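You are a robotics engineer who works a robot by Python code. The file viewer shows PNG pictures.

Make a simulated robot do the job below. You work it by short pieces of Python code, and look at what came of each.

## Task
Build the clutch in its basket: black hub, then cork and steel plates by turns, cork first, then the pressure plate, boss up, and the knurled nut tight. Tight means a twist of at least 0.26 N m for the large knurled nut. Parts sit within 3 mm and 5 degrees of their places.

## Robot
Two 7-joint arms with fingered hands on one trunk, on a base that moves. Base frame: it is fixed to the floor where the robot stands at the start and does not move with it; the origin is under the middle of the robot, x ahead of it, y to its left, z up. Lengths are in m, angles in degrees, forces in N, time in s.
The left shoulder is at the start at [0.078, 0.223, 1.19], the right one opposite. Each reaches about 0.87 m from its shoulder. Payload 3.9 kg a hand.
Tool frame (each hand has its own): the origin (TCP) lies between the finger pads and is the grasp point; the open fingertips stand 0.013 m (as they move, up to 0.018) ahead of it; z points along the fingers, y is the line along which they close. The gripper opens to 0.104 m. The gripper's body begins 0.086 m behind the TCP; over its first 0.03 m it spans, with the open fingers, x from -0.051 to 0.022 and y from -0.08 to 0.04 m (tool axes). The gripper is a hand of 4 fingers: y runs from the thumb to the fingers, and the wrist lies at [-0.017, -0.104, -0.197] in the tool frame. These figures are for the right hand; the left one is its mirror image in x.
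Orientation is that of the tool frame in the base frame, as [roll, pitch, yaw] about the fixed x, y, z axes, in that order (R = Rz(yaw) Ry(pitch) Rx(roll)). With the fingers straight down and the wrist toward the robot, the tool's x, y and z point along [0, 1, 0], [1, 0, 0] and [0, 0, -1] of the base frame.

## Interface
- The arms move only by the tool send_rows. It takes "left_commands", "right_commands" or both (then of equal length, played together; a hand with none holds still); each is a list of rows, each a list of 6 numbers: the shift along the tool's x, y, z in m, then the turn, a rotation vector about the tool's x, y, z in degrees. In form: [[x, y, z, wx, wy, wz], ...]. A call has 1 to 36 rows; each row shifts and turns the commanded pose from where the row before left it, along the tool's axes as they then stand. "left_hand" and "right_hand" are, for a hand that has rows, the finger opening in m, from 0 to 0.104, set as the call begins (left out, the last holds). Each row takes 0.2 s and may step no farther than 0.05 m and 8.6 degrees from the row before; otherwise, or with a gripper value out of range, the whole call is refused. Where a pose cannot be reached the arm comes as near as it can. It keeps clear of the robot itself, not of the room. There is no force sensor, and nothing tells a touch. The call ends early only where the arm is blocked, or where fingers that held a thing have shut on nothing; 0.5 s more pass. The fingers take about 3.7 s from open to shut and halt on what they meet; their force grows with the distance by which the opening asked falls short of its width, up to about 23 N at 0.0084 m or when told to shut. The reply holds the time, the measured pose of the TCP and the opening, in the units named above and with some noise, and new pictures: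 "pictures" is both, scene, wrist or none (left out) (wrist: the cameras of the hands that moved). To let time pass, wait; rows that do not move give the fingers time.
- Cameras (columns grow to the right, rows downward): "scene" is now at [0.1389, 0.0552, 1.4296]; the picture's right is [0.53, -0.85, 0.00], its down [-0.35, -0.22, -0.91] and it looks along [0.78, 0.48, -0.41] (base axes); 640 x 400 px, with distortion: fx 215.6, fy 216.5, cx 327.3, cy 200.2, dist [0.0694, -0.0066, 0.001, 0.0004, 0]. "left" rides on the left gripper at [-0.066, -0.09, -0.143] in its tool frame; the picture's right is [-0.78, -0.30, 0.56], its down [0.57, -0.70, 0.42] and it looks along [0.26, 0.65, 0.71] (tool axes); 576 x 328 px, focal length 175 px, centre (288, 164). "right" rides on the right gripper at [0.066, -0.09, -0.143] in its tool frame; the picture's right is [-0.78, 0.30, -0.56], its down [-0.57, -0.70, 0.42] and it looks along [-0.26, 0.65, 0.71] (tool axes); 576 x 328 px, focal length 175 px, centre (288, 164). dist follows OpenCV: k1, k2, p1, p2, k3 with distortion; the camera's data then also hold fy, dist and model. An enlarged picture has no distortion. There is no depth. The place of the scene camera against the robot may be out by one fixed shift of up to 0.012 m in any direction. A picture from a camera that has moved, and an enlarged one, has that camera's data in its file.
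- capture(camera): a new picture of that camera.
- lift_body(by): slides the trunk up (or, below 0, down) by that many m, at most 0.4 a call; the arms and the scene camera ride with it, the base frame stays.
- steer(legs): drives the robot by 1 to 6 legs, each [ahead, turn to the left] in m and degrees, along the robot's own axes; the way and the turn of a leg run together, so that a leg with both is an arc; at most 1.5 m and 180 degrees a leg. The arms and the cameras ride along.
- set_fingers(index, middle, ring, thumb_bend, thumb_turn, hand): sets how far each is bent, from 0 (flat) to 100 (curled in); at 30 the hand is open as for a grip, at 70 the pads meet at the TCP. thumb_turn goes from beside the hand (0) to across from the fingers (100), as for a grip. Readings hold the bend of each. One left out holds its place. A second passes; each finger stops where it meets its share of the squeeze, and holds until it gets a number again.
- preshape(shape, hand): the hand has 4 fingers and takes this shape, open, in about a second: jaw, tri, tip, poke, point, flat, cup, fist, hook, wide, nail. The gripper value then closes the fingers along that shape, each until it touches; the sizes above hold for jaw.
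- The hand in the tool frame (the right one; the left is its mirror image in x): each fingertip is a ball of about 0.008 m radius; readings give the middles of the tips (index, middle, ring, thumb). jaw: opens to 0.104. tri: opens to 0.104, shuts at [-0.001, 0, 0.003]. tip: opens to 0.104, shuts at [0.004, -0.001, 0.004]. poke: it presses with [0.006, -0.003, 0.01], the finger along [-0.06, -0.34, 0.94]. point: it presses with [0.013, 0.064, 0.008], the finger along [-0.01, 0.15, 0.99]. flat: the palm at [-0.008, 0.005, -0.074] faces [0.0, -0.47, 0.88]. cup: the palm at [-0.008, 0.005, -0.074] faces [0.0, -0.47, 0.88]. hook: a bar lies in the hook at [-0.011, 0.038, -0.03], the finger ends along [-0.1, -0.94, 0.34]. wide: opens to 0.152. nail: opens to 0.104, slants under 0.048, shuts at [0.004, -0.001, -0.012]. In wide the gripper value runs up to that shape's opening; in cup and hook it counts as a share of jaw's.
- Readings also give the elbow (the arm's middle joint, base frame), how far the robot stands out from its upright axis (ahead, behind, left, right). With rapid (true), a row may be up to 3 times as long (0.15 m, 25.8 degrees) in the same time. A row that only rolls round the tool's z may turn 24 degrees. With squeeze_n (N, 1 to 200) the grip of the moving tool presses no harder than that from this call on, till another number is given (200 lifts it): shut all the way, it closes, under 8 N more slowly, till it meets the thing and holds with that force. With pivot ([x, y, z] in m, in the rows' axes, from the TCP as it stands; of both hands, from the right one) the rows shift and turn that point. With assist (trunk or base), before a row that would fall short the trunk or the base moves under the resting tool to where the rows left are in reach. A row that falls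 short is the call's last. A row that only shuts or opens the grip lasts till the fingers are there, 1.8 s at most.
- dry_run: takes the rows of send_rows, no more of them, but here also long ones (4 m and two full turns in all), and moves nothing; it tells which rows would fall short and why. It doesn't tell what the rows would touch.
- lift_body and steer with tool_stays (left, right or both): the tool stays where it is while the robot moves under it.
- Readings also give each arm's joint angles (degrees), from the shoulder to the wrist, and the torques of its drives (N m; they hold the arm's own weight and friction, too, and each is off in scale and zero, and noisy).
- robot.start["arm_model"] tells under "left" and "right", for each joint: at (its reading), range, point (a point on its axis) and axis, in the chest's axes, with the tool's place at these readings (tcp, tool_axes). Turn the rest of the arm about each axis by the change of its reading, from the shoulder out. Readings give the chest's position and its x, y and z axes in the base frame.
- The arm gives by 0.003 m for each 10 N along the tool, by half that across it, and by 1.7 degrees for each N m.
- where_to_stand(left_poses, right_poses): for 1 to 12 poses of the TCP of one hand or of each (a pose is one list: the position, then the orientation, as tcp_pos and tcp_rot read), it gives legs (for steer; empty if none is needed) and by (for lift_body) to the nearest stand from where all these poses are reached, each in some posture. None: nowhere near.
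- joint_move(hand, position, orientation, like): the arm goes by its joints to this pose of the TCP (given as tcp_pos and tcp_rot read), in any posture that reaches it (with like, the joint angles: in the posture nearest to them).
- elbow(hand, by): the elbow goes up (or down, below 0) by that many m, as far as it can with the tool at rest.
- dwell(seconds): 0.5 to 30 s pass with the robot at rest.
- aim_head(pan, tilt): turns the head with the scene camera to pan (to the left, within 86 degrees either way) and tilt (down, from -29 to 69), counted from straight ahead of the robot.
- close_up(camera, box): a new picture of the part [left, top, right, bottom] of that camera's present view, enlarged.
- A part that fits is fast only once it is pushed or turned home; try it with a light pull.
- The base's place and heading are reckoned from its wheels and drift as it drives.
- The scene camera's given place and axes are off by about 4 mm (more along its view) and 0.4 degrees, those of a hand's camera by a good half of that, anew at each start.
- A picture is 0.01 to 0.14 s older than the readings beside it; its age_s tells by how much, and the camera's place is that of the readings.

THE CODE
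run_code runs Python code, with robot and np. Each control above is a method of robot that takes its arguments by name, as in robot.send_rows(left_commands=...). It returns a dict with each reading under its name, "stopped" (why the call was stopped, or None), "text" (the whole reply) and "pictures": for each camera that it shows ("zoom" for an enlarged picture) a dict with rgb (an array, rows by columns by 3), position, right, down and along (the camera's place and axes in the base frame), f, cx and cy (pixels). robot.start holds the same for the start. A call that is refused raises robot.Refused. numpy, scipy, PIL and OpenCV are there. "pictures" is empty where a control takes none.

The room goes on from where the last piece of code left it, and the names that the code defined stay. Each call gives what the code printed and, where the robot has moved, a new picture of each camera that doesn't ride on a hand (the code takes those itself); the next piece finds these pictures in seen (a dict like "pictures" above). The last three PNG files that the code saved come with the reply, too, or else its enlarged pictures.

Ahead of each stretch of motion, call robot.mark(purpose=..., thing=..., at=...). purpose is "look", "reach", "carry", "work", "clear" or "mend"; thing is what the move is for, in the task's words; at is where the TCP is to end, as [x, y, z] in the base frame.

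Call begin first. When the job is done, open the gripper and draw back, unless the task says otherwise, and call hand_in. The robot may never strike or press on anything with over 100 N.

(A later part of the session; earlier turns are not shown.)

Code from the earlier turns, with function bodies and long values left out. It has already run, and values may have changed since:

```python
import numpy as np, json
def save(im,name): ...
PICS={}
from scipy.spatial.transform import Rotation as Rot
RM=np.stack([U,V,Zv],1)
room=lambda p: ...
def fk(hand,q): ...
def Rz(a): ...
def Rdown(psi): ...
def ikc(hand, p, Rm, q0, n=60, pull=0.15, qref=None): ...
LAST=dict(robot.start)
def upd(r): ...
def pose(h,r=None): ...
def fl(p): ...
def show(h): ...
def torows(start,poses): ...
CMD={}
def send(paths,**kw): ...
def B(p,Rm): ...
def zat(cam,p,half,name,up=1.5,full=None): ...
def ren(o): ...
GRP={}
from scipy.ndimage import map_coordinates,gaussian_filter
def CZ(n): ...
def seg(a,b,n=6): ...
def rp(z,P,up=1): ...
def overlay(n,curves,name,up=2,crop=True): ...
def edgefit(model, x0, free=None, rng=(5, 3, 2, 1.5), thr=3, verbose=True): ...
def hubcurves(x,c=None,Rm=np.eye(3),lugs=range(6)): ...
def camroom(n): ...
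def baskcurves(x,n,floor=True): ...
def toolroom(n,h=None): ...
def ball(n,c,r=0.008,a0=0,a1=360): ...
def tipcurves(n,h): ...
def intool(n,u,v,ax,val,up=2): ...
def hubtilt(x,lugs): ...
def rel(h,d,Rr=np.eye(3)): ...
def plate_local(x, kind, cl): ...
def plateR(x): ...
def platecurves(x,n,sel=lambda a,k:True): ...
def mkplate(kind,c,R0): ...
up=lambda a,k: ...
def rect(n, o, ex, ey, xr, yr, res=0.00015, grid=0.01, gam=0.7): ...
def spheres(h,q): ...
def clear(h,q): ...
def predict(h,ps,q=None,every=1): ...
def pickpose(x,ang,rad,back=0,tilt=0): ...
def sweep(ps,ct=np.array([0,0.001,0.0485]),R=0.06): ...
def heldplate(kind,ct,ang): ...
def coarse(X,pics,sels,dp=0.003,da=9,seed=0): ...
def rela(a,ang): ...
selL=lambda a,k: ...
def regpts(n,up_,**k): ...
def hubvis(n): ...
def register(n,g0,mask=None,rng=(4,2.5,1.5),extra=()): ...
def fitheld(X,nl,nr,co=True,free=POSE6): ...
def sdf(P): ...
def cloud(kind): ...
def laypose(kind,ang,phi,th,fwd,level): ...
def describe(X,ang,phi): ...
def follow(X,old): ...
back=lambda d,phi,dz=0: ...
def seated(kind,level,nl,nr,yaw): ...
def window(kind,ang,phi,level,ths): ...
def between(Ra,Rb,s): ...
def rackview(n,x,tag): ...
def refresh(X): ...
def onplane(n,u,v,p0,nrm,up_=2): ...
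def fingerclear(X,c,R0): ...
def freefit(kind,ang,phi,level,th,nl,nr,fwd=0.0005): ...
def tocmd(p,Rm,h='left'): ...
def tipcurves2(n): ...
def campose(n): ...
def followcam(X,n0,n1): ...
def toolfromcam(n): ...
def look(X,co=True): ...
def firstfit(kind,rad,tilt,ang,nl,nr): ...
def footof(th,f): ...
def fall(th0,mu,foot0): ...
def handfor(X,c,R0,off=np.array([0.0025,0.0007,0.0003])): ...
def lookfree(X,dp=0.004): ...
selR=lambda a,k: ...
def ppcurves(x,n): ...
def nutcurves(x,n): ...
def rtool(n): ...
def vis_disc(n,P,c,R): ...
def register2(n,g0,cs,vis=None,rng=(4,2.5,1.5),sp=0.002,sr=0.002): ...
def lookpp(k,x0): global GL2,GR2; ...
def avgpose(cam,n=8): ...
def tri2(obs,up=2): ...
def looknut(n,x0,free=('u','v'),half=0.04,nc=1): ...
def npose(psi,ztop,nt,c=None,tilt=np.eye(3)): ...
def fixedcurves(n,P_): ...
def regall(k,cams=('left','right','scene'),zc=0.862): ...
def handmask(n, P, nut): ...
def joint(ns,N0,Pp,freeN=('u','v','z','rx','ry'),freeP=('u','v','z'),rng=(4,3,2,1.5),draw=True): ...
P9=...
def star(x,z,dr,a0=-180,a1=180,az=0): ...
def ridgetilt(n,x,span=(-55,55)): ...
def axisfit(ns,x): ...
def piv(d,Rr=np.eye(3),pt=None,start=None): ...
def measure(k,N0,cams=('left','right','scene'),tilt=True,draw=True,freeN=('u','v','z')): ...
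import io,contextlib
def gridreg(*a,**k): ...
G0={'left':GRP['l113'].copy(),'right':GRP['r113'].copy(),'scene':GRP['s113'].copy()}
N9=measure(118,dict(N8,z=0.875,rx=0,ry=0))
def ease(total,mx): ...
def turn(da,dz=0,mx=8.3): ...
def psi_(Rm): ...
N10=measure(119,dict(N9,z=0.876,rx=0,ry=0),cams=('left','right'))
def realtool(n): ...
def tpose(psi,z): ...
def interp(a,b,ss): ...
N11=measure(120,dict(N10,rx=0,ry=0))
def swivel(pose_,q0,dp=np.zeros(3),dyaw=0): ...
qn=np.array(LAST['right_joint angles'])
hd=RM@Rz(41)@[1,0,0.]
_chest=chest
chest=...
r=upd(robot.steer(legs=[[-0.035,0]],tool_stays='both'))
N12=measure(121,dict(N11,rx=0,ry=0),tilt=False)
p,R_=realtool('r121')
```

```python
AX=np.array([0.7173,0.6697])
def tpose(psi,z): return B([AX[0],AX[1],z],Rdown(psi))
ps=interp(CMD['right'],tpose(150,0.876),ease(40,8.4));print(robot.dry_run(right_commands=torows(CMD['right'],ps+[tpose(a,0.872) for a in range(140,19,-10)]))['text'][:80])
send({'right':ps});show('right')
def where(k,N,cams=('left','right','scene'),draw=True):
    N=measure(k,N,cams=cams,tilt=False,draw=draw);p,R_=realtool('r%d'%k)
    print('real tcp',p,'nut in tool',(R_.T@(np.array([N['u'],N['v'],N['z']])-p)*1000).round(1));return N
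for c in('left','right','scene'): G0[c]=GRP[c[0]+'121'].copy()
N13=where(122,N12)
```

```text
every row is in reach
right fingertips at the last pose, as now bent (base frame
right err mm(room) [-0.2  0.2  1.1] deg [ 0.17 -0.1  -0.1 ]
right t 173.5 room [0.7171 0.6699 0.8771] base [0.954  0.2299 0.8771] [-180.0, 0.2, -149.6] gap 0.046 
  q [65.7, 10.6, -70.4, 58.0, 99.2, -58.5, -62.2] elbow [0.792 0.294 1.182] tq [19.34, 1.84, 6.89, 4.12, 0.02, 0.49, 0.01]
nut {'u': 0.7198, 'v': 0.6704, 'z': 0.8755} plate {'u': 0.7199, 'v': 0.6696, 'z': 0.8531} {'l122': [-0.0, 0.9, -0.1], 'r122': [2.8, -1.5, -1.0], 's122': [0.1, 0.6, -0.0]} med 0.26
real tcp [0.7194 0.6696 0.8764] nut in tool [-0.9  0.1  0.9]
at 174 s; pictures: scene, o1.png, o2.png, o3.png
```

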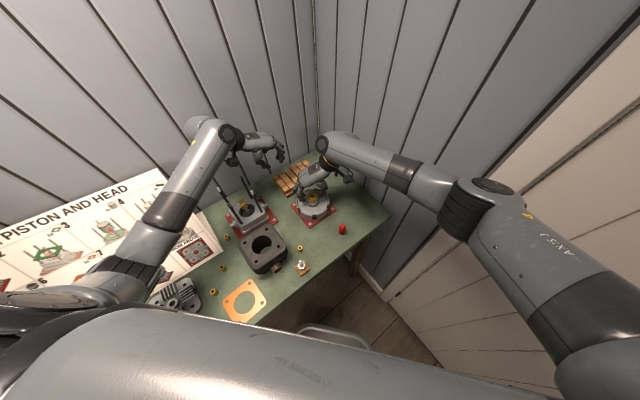

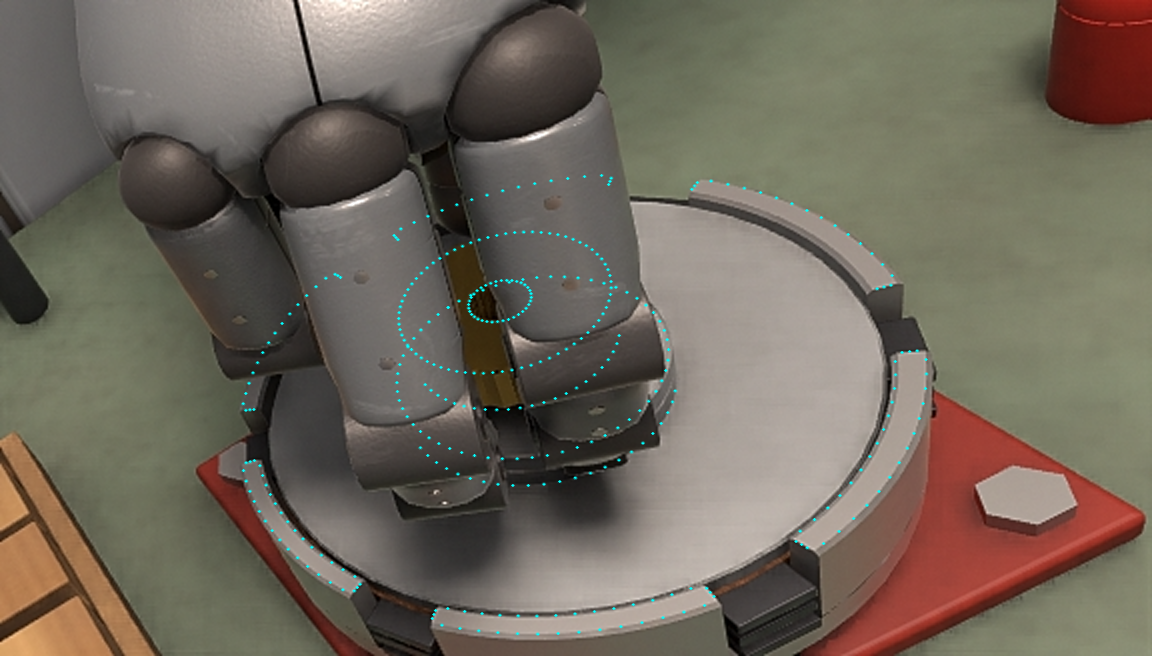

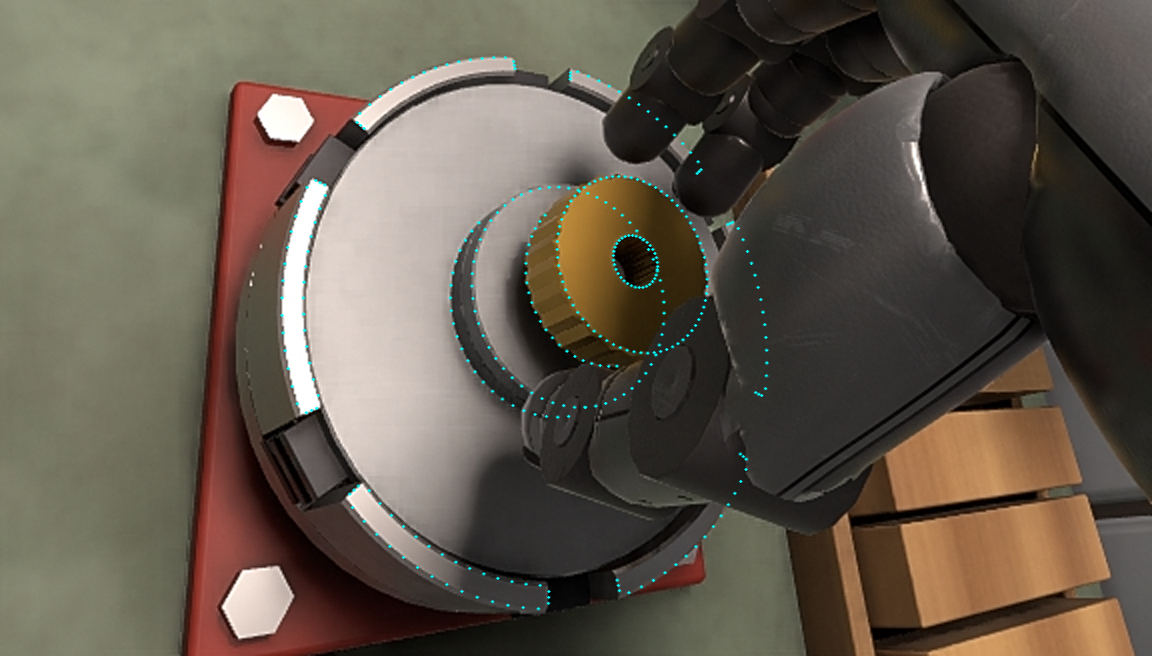

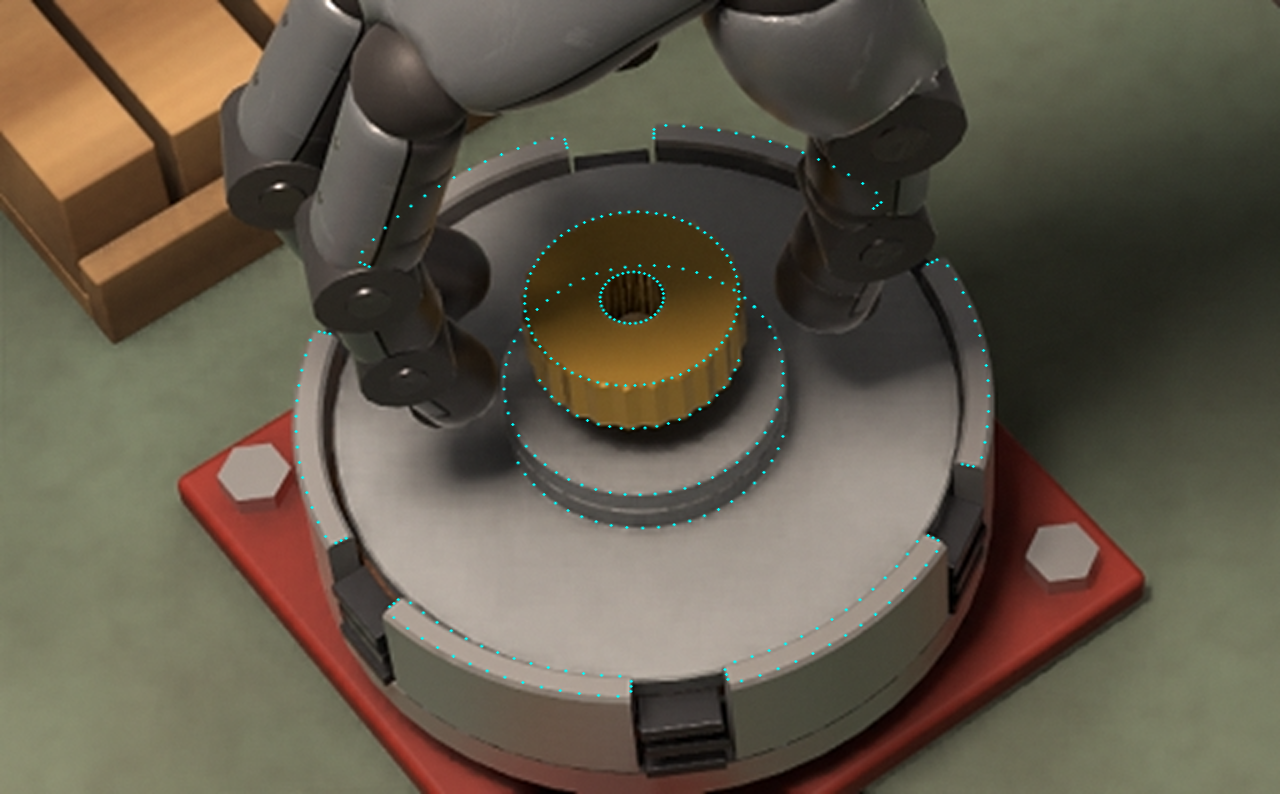

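```python
def roll(da,mx=11,d=None,**kw):
    # da: degrees counter-clockwise seen from above; d: small room shift, put in the eased first and last rows
    s=np.diff(np.r_[0,ease(da,mx)]);rows=[];p,R_=CMD['right']
    for i,f in enumerate(s):
        t=np.zeros(3)
        if d is not None and i in(0,len(s)-1): t=R_.T@RM@np.array(d,float)/2
        rows.append([float(x) for x in t]+[0.0,0.0,float(-da*f)]);p=p+R_@t;R_=R_@Rz(-da*f)
    r=upd(robot.send_rows(right_commands=rows,**kw));CMD['right']=(p,R_);pp,Rm=pose('right')
    print('roll',da,'t',LAST['t'],'err',(room(pp-p)*1000).round(1),room(Rot.from_matrix(Rm@R_.T).as_rotvec(degrees=True)).round(2),'elbow',room(LAST['right_elbow']).round(3),'q',LAST['right_joint angles'],'tq',LAST['right_joint torques'])
    if r.get('stopped') or 'short' in r['text']: print(r['text'][:700]);raise RuntimeError('stopped')
    return r
def grip(w,**kw):
    r=upd(robot.send_rows(right_commands=[[0.0]*6],right_hand=w,**kw));T=np.array(LAST['right_fingertips'])
    print('grip',w,'t',LAST['t'],'gap',LAST['right_finger_gap'],(T[[0,1,3]]*1000).round(1).tolist(),r['stopped']);return r
def tips(): return (np.array(LAST['right_fingertips'])[[0,1,3]]*1000).round(1).tolist()
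robot.mark(purpose='work',thing='large knurled nut',at=fl(tpose(20,0.871)[0]))
grip(0.0,squeeze_n=10)
zat('right',[0.72,0.67,0.87],0.03,'ra',1.5)
roll(-130,11);print(tips())
zat('right',[0.72,0.67,0.87],0.03,'rb',1.5)
print(clear('right',LAST['right_joint angles']))
N14=where(123,N13,cams=('left','right'),draw=False)
save(np.hstack([PICS['ra']['rgb'],PICS['rb']['rgb']]).astype(np.uint8),'o1.png')
```

```text
grip 0.0 t 175.2 gap 0.0281 [[9.7, 22.0, 4.8], [-11.2, 20.0, 3.9], [0.5, -24.6, 3.1]] None
roll -130 t 178.2 err [ 1.1 -0.3  0.3] [0.12 0.26 0.  ] elbow [0.724 0.284 1.099] q [49.2, -1.6, -72.9, 68.5, 9.7, -88.9, 100.8] tq [15.7, -3.67, 6.29, 6.51, -1.55, 0.12, 0.1]
[[9.2, 20.6, 3.4], [-11.2, 20.0, 3.9], [-0.7, -24.6, 3.7]]
{'side': 0.126, 'back': 0.199, 'stud': 0.057, 'cyl': 0.111, 'poster': 0.204, 'arm': 0.051}
nut {'u': 0.7198, 'v': 0.6702, 'z': 0.8756} plate {'u': 0.7198, 'v': 0.6697, 'z': 0.8533} {'l123': [-0.5, 0.9, 0.2], 'r123': [1.4, 1.4, -1.0]} med 0.24
real tcp [0.7201 0.6715 0.8765] nut in tool [-1.2 -0.8  0.9]
at 178 s; pictures: scene, l123.png, r123.png, o1.png
```

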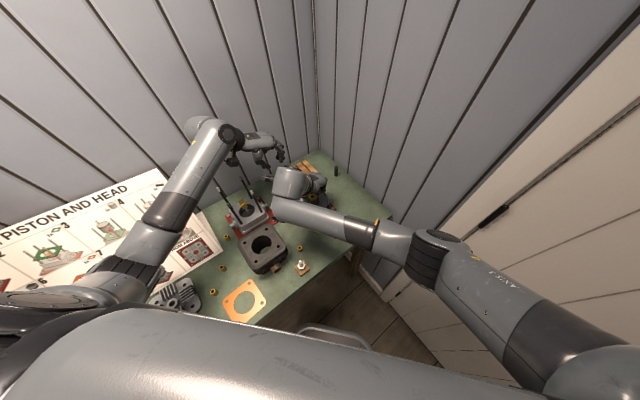

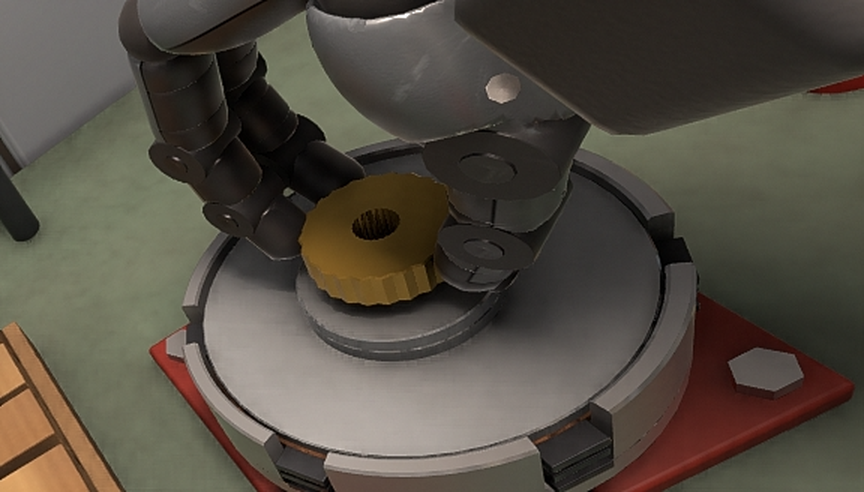

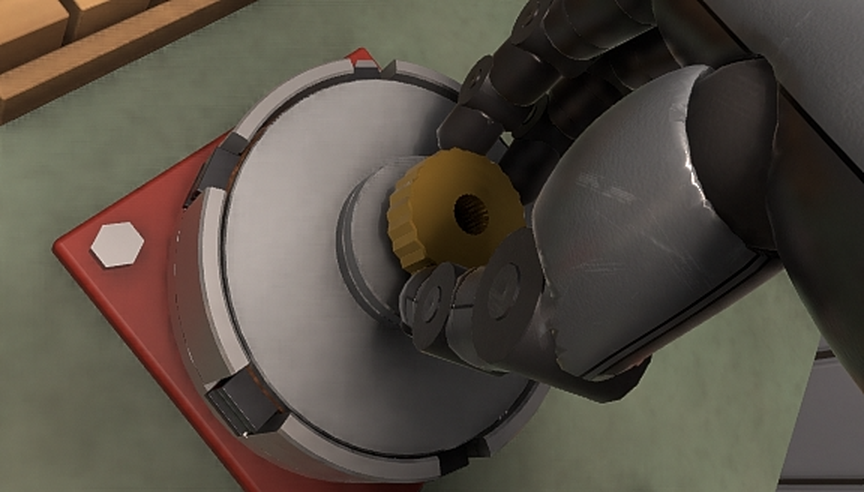

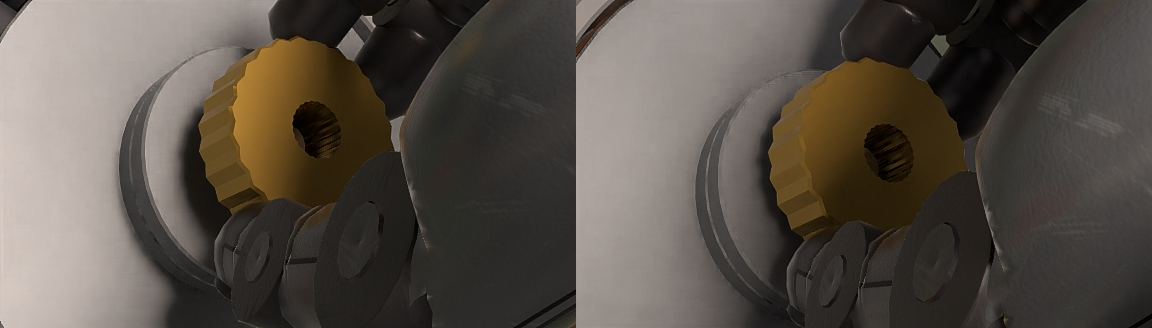

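```python
def phase(n,N):
    z=CZ(n);I=gaussian_filter((z['rgb'][...,0].astype(float)-z['rgb'][...,2])/(z['rgb'].astype(float).sum(2)+20),0.7);c=np.array([N['u'],N['v'],N['z']]);cp=camroom(n)-c;az=np.degrees(np.arctan2(cp[1],cp[0]));S=0
    for A,dz in((np.arange(az-60,az+60,0.5),-0.0122),(np.arange(az+120,az+240,0.5),-0.0003)):
        a=np.radians(A);rr=np.arange(0.0160,0.0192,0.00005);P=c+np.stack(np.broadcast_arrays(np.cos(a)[:,None]*rr,np.sin(a)[:,None]*rr,dz),-1)
        uv=rp(z,P.reshape(-1,3)).reshape(len(A),len(rr),2);v=map_coordinates(I,[uv[...,1],uv[...,0]],order=1);g=np.gradient(v,axis=1);e=rr[g.argmin(1)]
        ok=handmask(n,P[:,40],None)&(v[:,0]-v[:,-1]>0.12)
        if ok.sum()>30: e=np.clip(e-gaussian_filter(e*ok,20)/(gaussian_filter(ok*1.0,20)+1e-9),-0.0006,0.0006);S+=(e*ok*np.exp(1j*24*a)).sum()
    return round(float(np.degrees(np.angle(S))/24%15),1),round(float(abs(S)*1000),1)
KK=[130];LOG=[]
def state(cams,draw=False):
    global NN
    KK[0]+=1;k=KK[0];ns=[]
    for cam in cams:
        n=cam[0]+str(k);zat(cam,[0.72,0.67,0.86],0.066,n,1.5);PICS[n]['grp']=n;GRP[n]=G0[cam].copy()
        P=np.concatenate(fixedcurves(n,P9));P=P[handmask(n,P,NN)];GRP[n]=gridreg(n,G0[cam],P,span=0.003,step=0.0005);ns.append(n)
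    with contextlib.redirect_stdout(io.StringIO()): NN,P_=joint(ns,NN,P9,freeN=('z',),freeP=('u','v','z'),rng=(4,3,2,1.5),draw=False)
    ph=[]
    for cam in cams:
        n=cam[0]+str(k)+'z';zat(cam,[NN['u'],NN['v'],NN['z']-0.006],0.026,n,1.5);PICS[n]['grp']=cam[0]+str(k);ph.append(phase(n,NN))
    p,R_=realtool('r%d'%k);print(k,'nut z %.4f'%NN['z'],'plate',np.round([P_['u'],P_['v'],P_['z']],4),'phase',ph,'nut in tool',(R_.T@(np.array([NN['u'],NN['v'],NN['z']])-p)*1000).round(1))
    if draw:
        for i,n in enumerate(ns): overlay(n+'z',nutcurves(NN,n)+fixedcurves(n,P9),'o%d'%(i+1))
    LOG.append((k,NN['z'],ph));return ph
print(phase('l118z',N9),phase('l119z',N10),phase('l120z',N11),phase('r120z',N11),phase('s120z',N11),phase('s122',N11),phase('r122',N11))
NN=dict(N14,u=0.7198,v=0.6701,z=0.8754,rx=0,ry=0);G0['right']=np.r_[RM@[0.002,0,-0.001],G0['right'][3:]]
state(('left','right'))
def back():
    grip(0.044);roll(130,14,d=[0,0,-0.0006])
for i in range(3):
    back();z0=NN['z'];state(('right','scene'))
    grip(0.0);roll(-130,11);print(tips());state(('left','right'),draw=(i==2))
```

```text
(3.1, 30.9) (4.5, 56.2) (4.4, 54.1) (4.5, 58.4) (4.9, 23.2) (4.1, 18.2) (4.5, 43.1)
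131 nut z 0.8756 plate [0.7198 0.6696 0.8533] phase [(11.7, 56.1), (12.1, 33.1)] nut in tool [-1.2 -0.8  1. ]
grip 0.044 t 179.7 gap 0.0435 [[9.2, 29.8, 4.4], [-11.1, 29.7, 4.5], [-0.1, -31.0, 3.1]] None
roll 130 t 182.4 err [0.8 0.3 2.1] [ 0.17 -0.1   0.1 ] elbow [0.795 0.299 1.187] q [68.4, 11.1, -74.6, 57.4, 104.6, -56.4, -63.4] tq [18.31, 3.1, 7.34, 3.76, 0.1, 0.59, -0.03]
132 nut z 0.8755 plate [0.7199 0.6694 0.8533] phase [(11.8, 48.1), (11.7, 68.9)] nut in tool [-1.  -0.5  0.5]
grip 0.0 t 183.9 gap 0.0272 [[8.7, 21.6, 4.7], [-10.8, 21.2, 4.3], [-0.4, -24.1, 2.8]] None
roll -130 t 186.9 err [0.6 0.5 1.1] [-0.13  0.06 -0.  ] elbow [0.734 0.29  1.112] q [52.5, -0.3, -76.5, 69.1, 14.4, -88.7, 103.8] tq [16.74, -1.96, 6.93, 5.32, -1.68, 0.19, 0.15]
[[8.9, 21.4, 3.7], [-10.2, 19.6, 4.3], [-1.3, -23.6, 3.4]]
133 nut z 0.8751 plate [0.7199 0.6696 0.8532] phase [(4.2, 49.0), (4.2, 29.9)] nut in tool [-1.7 -0.2  1. ]
grip 0.044 t 188.4 gap 0.0433 [[9.1, 29.6, 3.7], [-11.4, 30.3, 3.5], [0.5, -31.4, 2.5]] None
roll 130 t 191.1 err [ 0.4 -0.1  0.8] [0.36 0.02 0.1 ] elbow [0.799 0.299 1.192] q [69.6, 11.3, -76.9, 57.2, 107.3, -54.9, -64.0] tq [19.49, 2.39, 7.1, 3.09, -0.06, 0.47, 0.03]
134 nut z 0.8750 plate [0.72   0.6694 0.8532] phase [(3.8, 45.1), (4.3, 66.2)] nut in tool [-1.3 -1.1 -0.2]
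grip 0.0 t 192.6 gap 0.0284 [[9.7, 21.7, 4.1], [-10.5, 20.9, 3.5], [-0.3, -23.7, 3.2]] None
roll -130 t 195.6 err [0.3 0.7 0.3] [-0.09 -0.03 -0.2 ] elbow [0.743 0.293 1.123] q [55.6, 1.0, -80.0, 69.9, 18.7, -88.1, 106.8] tq [17.16, -1.75, 7.09, 5.42, -1.72, 0.07, 0.05]
[[9.4, 21.6, 4.0], [-11.2, 21.3, 3.8], [-1.6, -24.6, 3.2]]
135 nut z 0.8747 plate [0.7198 0.6697 0.8534] phase [(13.3, 47.6), (13.5, 36.5)] nut in tool [-2.  -0.2  0.5]
grip 0.044 t 197.2 gap 0.0436 [[9.3, 30.2, 3.9], [-11.0, 29.1, 4.0], [-0.2, -31.4, 3.4]] None
roll 130 t 199.9 err [1.2 1.  1.8] [-0.14 -0.04  0.4 ] elbow [0.796 0.303 1.201] q [71.2, 10.8, -78.9, 55.8, 110.3, -54.7, -65.2] tq [19.43, 2.67, 6.87, 2.94, -0.07, 0.49, 0.03]
136 nut z 0.8746 plate [0.72   0.6695 0.8532] phase [(12.4, 50.6), (12.4, 67.8)] nut in tool [-0.8 -0.5 -0.2]
grip 0.0 t 201.4 gap 0.0274 [[9.2, 21.2, 4.5], [-11.4, 19.7, 4.4], [-0.6, -24.5, 3.0]] None
roll -130 t 204.4 err [ 0.9 -0.3  1.6] [ 0.26 -0.12  0.2 ] elbow [0.754 0.297 1.133] q [58.4, 2.5, -83.5, 71.2, 22.5, -86.8, 109.6] tq [16.73, -1.63, 8.13, 4.98, -1.57, 0.33, 0.16]
[[9.6, 21.1, 4.6], [-10.9, 20.4, 2.6], [-0.6, -24.5, 3.0]]
137 nut z 0.8742 plate [0.7199 0.6696 0.8532] phase [(4.3, 53.0), (4.4, 30.3)] nut in tool [-1.3 -0.5  0.7]
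at 204 s; pictures: scene, r137z.png, o1.png, o2.png
```

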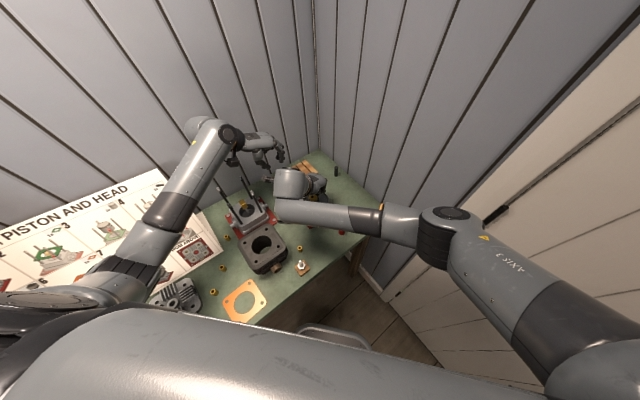

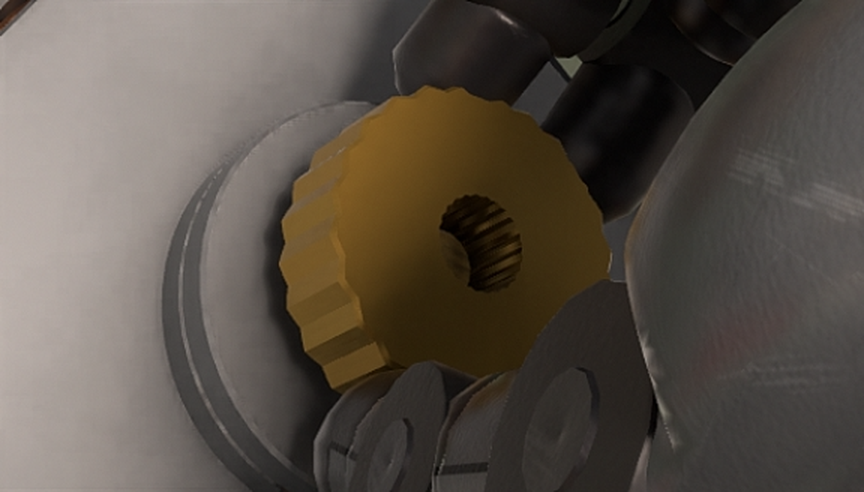

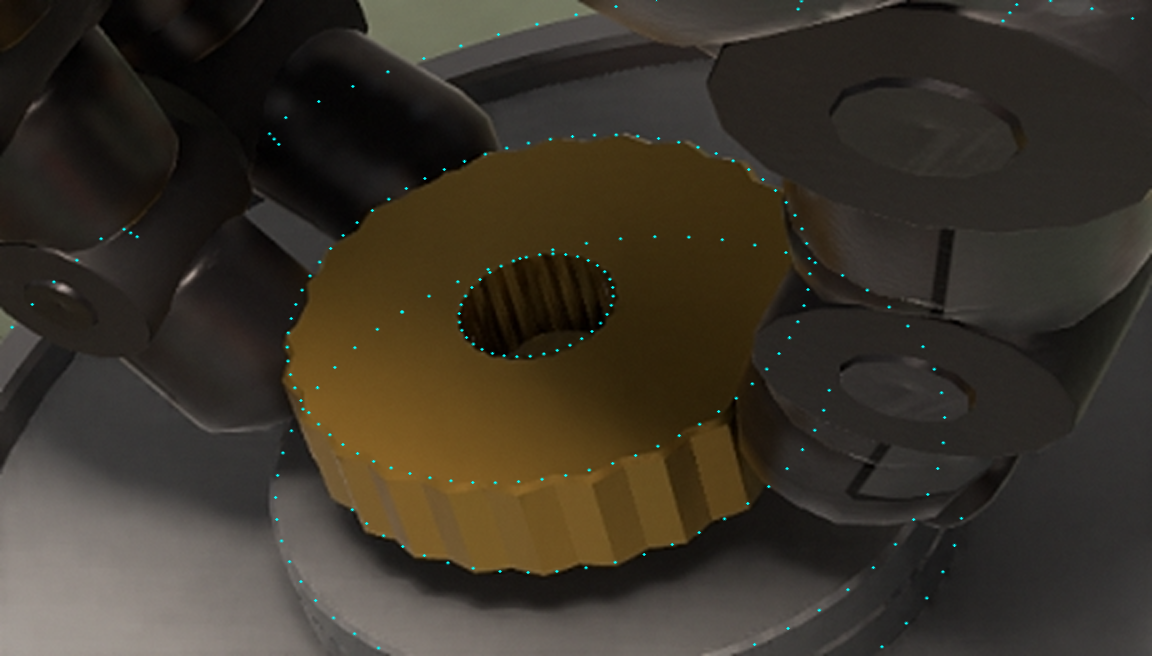

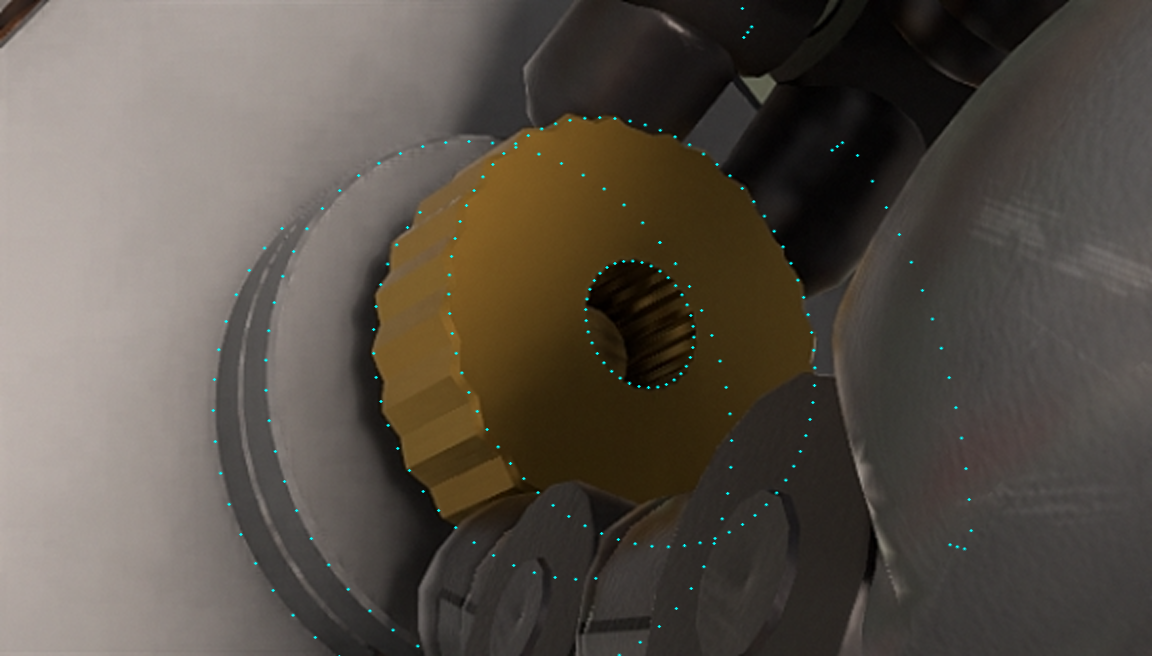

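```python
def back(dz=-0.00045):
    grip(0.044);roll(130,14,d=[0,0,dz])
def strokes(n):
    for i in range(n):
        z0=NN['z'];back();a=state(('right','scene'))
        grip(0.0);roll(-130,11);print(tips());b=state(('left','right'),draw=True)
        lag=(b[0][0]-a[0][0]+130+5)%15-5;print('== lag %.1f  dz %.2f'%(lag,(NN['z']-z0)*1000),clear('right',LAST['right_joint angles']))
        if not(-0.5<lag<5.5) or NN['z']-z0>-0.0003: print('SEATED?');break
strokes(4)
```

```text
grip 0.044 t 205.9 gap 0.044 [[10.2, 29.7, 4.2], [-10.7, 29.1, 3.8], [-1.2, -30.9, 3.0]] None
roll 130 t 208.7 err [1.7 0.7 1.8] [0.06 0.31 0.1 ] elbow [0.797 0.306 1.201] q [71.5, 11.2, -79.6, 56.1, 111.4, -54.1, -65.2] tq [19.5, 2.65, 6.99, 3.17, -0.06, 0.58, 0.04]
138 nut z 0.8741 plate [0.7199 0.6694 0.8533] phase [(3.6, 49.2), (3.9, 65.5)] nut in tool [-1.  -0.4  0.1]
grip 0.0 t 210.2 gap 0.0301 [[8.8, 22.9, 3.3], [-11.8, 21.6, 2.6], [-0.7, -23.3, 3.4]] None
roll -130 t 213.4 err [ 0.8 -0.1  0.5] [ 0.22 -0.02  0.4 ] elbow [0.759 0.3   1.142] q [60.4, 3.0, -85.5, 71.5, 25.0, -86.1, 111.1] tq [17.48, -0.79, 7.98, 4.08, -1.69, 0.04, 0.11]
[[8.9, 22.4, 4.2], [-10.4, 20.0, 3.1], [-1.4, -24.2, 2.5]]
139 nut z 0.8738 plate [0.7198 0.6696 0.8533] phase [(10.7, 54.9), (10.9, 32.6)] nut in tool [-1.6 -0.1  0.3]
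== lag 2.1  dz -0.40 {'side': 0.094, 'back': 0.199, 'stud': 0.056, 'cyl': 0.111, 'poster': 0.204, 'arm': 0.052}
grip 0.044 t 214.9 gap 0.0442 [[8.9, 28.7, 4.9], [-11.4, 29.8, 4.2], [0.2, -31.0, 2.8]] None
roll 130 t 217.7 err [ 0.4 -0.7  2.7] [-0.09  0.05  0.1 ] elbow [0.797 0.306 1.203] q [71.6, 11.0, -79.8, 56.0, 111.3, -53.9, -65.2] tq [19.36, 3.04, 6.92, 2.77, -0.07, 0.64, 0.06]
140 nut z 0.8737 plate [0.7199 0.6694 0.8532] phase [(10.7, 44.4), (10.8, 63.7)] nut in tool [-0.6 -0.4  0.5]
grip 0.0 t 219.4 gap 0.0298 [[8.7, 21.4, 4.1], [-11.1, 20.3, 2.7], [-0.2, -24.3, 3.5]] None
roll -130 t 222.4 err [0.6 0.  2.3] [0.19 0.07 0.3 ] elbow [0.756 0.299 1.138] q [59.4, 2.7, -84.6, 71.3, 23.8, -86.4, 110.4] tq [17.96, -1.45, 7.86, 4.47, -1.99, 0.72, 0.28]
[[8.7, 21.4, 4.1], [-11.5, 19.9, 2.9], [-0.2, -24.3, 3.5]]
141 nut z 0.8733 plate [0.7199 0.6696 0.8532] phase [(3.1, 54.4), (3.1, 28.3)] nut in tool [-1.5 -0.2  0.9]
== lag 2.4  dz -0.53 {'side': 0.097, 'back': 0.2, 'stud': 0.055, 'cyl': 0.11, 'poster': 0.203, 'arm': 0.052}
grip 0.044 t 223.8 gap 0.0446 [[9.3, 29.0, 3.9], [-10.1, 30.8, 4.4], [-0.3, -30.4, 2.9]] None
roll 130 t 226.5 err [0.7 1.5 0.8] [-0.  -0.   0.3] elbow [0.797 0.306 1.201] q [71.6, 10.9, -79.5, 55.7, 111.2, -54.2, -65.5] tq [19.41, 2.5, 6.95, 2.78, 0.0, 0.43, 0.0]
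142 nut z 0.8732 plate [0.72   0.6694 0.8533] phase [(3.0, 44.9), (3.2, 65.2)] nut in tool [-0.2 -0.9  0. ]
grip 0.0 t 228.0 gap 0.0309 [[9.4, 21.4, 3.5], [-10.7, 20.8, 3.8], [-0.6, -23.5, 2.2]] None
roll -130 t 230.9 err [ 0.9 -0.7  1. ] [ 0.03 -0.09  0.  ] elbow [0.754 0.299 1.136] q [59.4, 2.5, -84.4, 71.1, 23.7, -86.7, 110.2] tq [16.6, -1.26, 7.32, 5.3, -1.3, 0.53, 0.12]
[[9.5, 21.2, 4.3], [-11.7, 20.3, 3.7], [-1.3, -23.8, 3.0]]
143 nut z 0.8729 plate [0.7198 0.6696 0.8533] phase [(12.3, 48.5), (12.6, 28.2)] nut in tool [-1.3 -0.3  0.8]
== lag 4.3  dz -0.36 {'side': 0.097, 'back': 0.198, 'stud': 0.054, 'cyl': 0.11, 'poster': 0.203, 'arm': 0.052}
grip 0.044 t 232.3 gap 0.0435 [[8.8, 29.1, 3.9], [-11.8, 29.7, 4.6], [-0.2, -32.0, 3.0]] None
roll 130 t 235.1 err [ 0.4 -0.7  1.4] [0.06 0.31 0.3 ] elbow [0.798 0.306 1.2  ] q [71.0, 11.1, -79.0, 56.0, 110.8, -54.4, -65.5] tq [19.75, 2.56, 6.93, 3.01, -0.09, 0.6, 0.05]
144 nut z 0.8729 plate [0.72   0.6694 0.8533] phase [(12.3, 44.7), (12.3, 65.7)] nut in tool [-1.8 -0.6  0.1]
grip 0.0 t 236.8 gap 0.029 [[8.8, 21.6, 3.7], [-11.5, 21.1, 3.8], [-0.3, -25.3, 3.2]] None
roll -130 t 240.6 err [0.9 0.8 0.4] [0.06 0.13 0.2 ] elbow [0.75  0.298 1.135] q [58.5, 2.1, -83.5, 70.5, 22.8, -86.5, 109.4] tq [14.94, -1.92, 6.35, 4.69, -0.86, 0.48, 0.06]
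[[8.8, 21.6, 3.7], [-11.5, 21.1, 3.8], [-0.3, -25.3, 3.2]]
145 nut z 0.8725 plate [0.7199 0.6696 0.8533] phase [(3.2, 48.3), (3.5, 33.4)] nut in tool [-1.8 -0.7  0.9]
== lag 0.9  dz -0.48 {'side': 0.1, 'back': 0.197, 'stud': 0.054, 'cyl': 0.11, 'poster': 0.203, 'arm': 0.052}
at 241 s; pictures: scene, r145z.png, o1.png, o2.png
```

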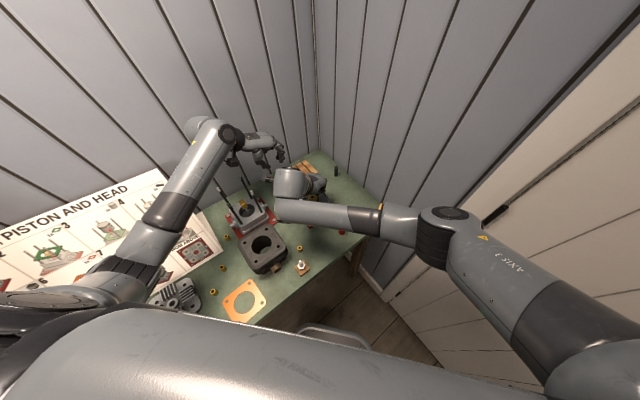

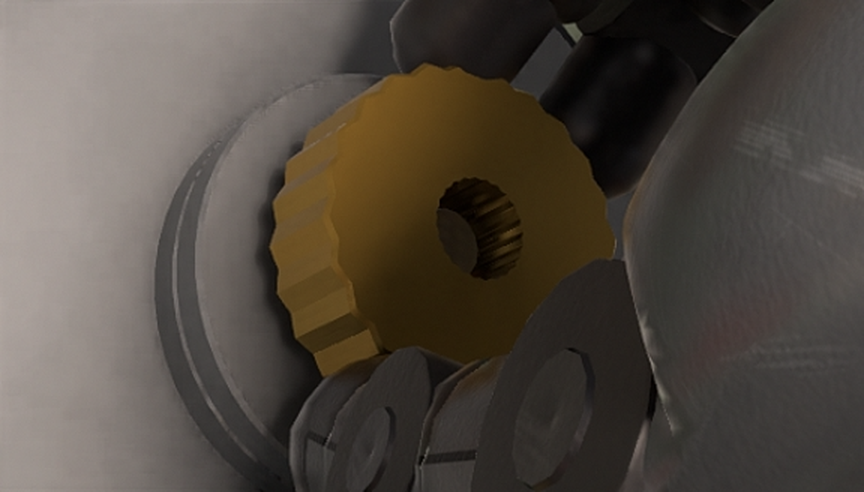

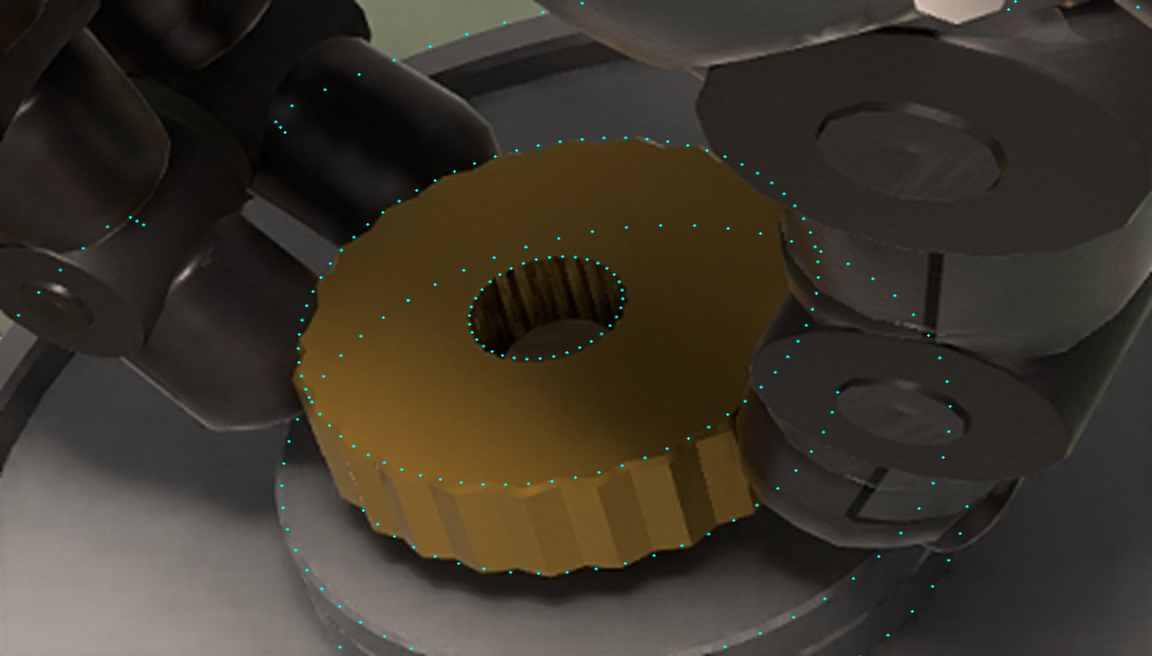

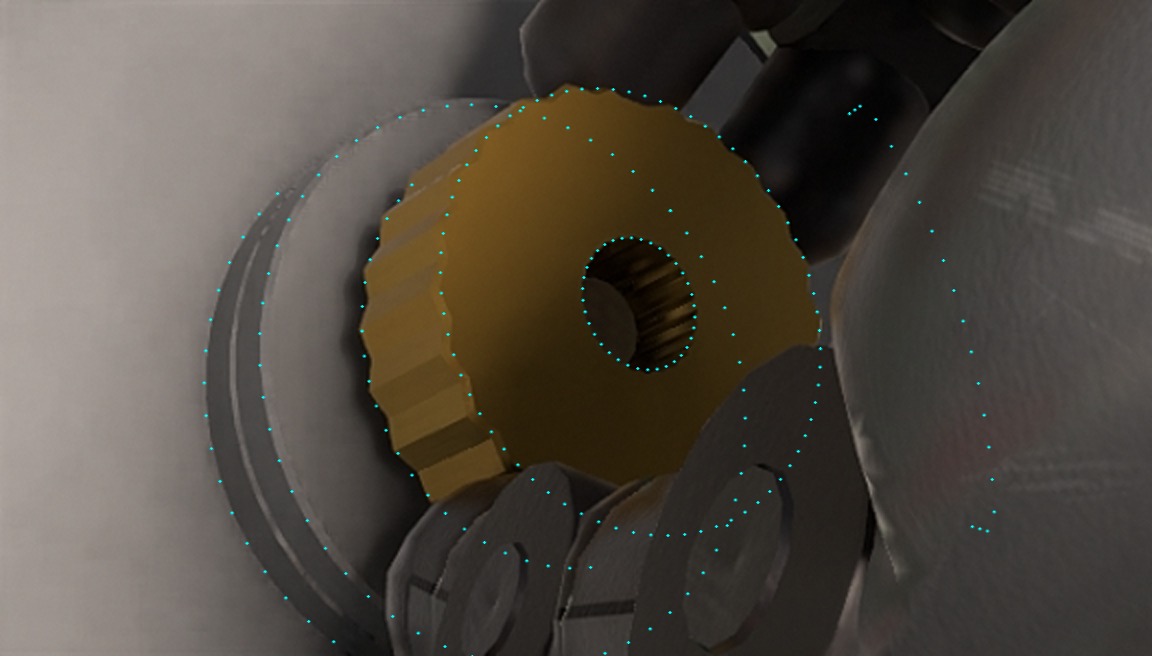

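```python
strokes(4)
```

```text
grip 0.044 t 242.1 gap 0.0435 [[8.9, 29.8, 4.0], [-10.4, 29.0, 4.0], [0.3, -31.8, 3.1]] None
roll 130 t 245.0 err [ 0.4 -0.5  1. ] [0.27 0.07 0.2 ] elbow [0.796 0.305 1.202] q [71.4, 11.0, -79.9, 55.9, 111.4, -53.6, -65.5] tq [19.51, 2.5, 7.01, 2.91, -0.01, 0.5, 0.02]
146 nut z 0.8724 plate [0.7199 0.6695 0.8532] phase [(3.3, 41.8), (3.5, 66.5)] nut in tool [-1.4 -0.4 -0.7]
grip 0.0 t 246.5 gap 0.0285 [[8.8, 22.2, 4.1], [-11.0, 21.1, 3.7], [0.3, -24.1, 3.3]] None
roll -130 t 249.7 err [ 0.5 -0.4  0.6] [0.12 0.26 0.2 ] elbow [0.754 0.303 1.139] q [60.3, 2.7, -85.5, 71.0, 25.2, -85.9, 111.2] tq [18.02, -0.88, 8.34, 4.09, -1.87, 0.08, 0.11]
[[8.8, 22.2, 4.1], [-11.1, 19.8, 4.2], [-0.8, -23.6, 3.3]]
147 nut z 0.8720 plate [0.7198 0.6696 0.8533] phase [(10.0, 54.5), (10.2, 38.1)] nut in tool [-1.9 -0.3  0.1]
== lag 1.7  dz -0.46 {'side': 0.096, 'back': 0.198, 'stud': 0.054, 'cyl': 0.11, 'poster': 0.203, 'arm': 0.053}
grip 0.044 t 251.2 gap 0.044 [[9.8, 30.4, 3.5], [-10.8, 28.6, 3.8], [0.6, -31.3, 3.3]] None
roll 130 t 254.1 err [0.5 1.6 1.2] [0.1  0.17 0.6 ] elbow [0.797 0.308 1.201] q [71.6, 10.5, -79.8, 55.1, 111.9, -54.1, -66.3] tq [18.71, 3.41, 6.87, 2.94, -0.06, 0.57, 0.02]
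148 nut z 0.8719 plate [0.7199 0.6695 0.8533] phase [(10.1, 48.5), (10.2, 59.1)] nut in tool [-0.9 -1.5 -0.6]
grip 0.0 t 255.7 gap 0.0268 [[10.1, 21.8, 3.8], [-11.0, 19.9, 4.1], [0.1, -23.9, 3.1]] None
roll -130 t 258.7 err [0.7 0.2 0.4] [ 0.29 -0.21  0.6 ] elbow [0.757 0.299 1.142] q [59.8, 2.8, -85.5, 71.3, 24.2, -85.8, 110.9] tq [17.34, -2.76, 8.61, 5.31, -1.85, 0.74, 0.25]
[[8.6, 21.1, 4.3], [-11.0, 19.3, 3.9], [0.1, -23.9, 3.1]]
149 nut z 0.8716 plate [0.7199 0.6696 0.8532] phase [(2.3, 50.5), (2.3, 35.1)] nut in tool [-1.5 -0.5 -0.1]
== lag 2.2  dz -0.43 {'side': 0.095, 'back': 0.2, 'stud': 0.053, 'cyl': 0.107, 'poster': 0.203, 'arm': 0.054}
grip 0.044 t 260.0 gap 0.0436 [[8.8, 28.5, 4.7], [-11.0, 29.3, 3.7], [-0.1, -31.5, 3.3]] None
roll 130 t 262.8 err [1.1 0.1 0.4] [-0.04  0.14  0.4 ] elbow [0.794 0.308 1.202] q [71.6, 10.5, -80.0, 55.1, 111.7, -54.0, -65.8] tq [19.43, 3.63, 6.89, 2.92, -0.07, 0.56, 0.03]
150 nut z 0.8714 plate [0.7199 0.6695 0.8532] phase [(1.8, 47.6), (2.0, 60.4)] nut in tool [-1.3 -0.7 -0.8]
grip 0.0 t 264.3 gap 0.0289 [[9.1, 22.8, 4.5], [-11.0, 20.8, 4.1], [-0.4, -23.9, 3.5]] None
roll -130 t 267.3 err [-0.2  0.8  0.7] [0.69 0.15 0.8 ] elbow [0.753 0.298 1.136] q [59.4, 2.7, -84.9, 71.2, 23.7, -85.6, 110.5] tq [17.87, -1.78, 8.33, 4.94, -1.76, 0.36, 0.3]
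[[9.1, 20.7, 4.1], [-10.7, 21.6, 4.3], [-1.2, -23.4, 3.0]]
151 nut z 0.8712 plate [0.7199 0.6696 0.8531] phase [(4.1, 52.8), (4.8, 20.9)] nut in tool [-3.4  0.3  0.3]
== lag -2.7  dz -0.41 {'side': 0.096, 'back': 0.199, 'stud': 0.054, 'cyl': 0.108, 'poster': 0.203, 'arm': 0.054}
SEATED?
at 267 s; pictures: scene, r151z.png, o1.png, o2.png
```

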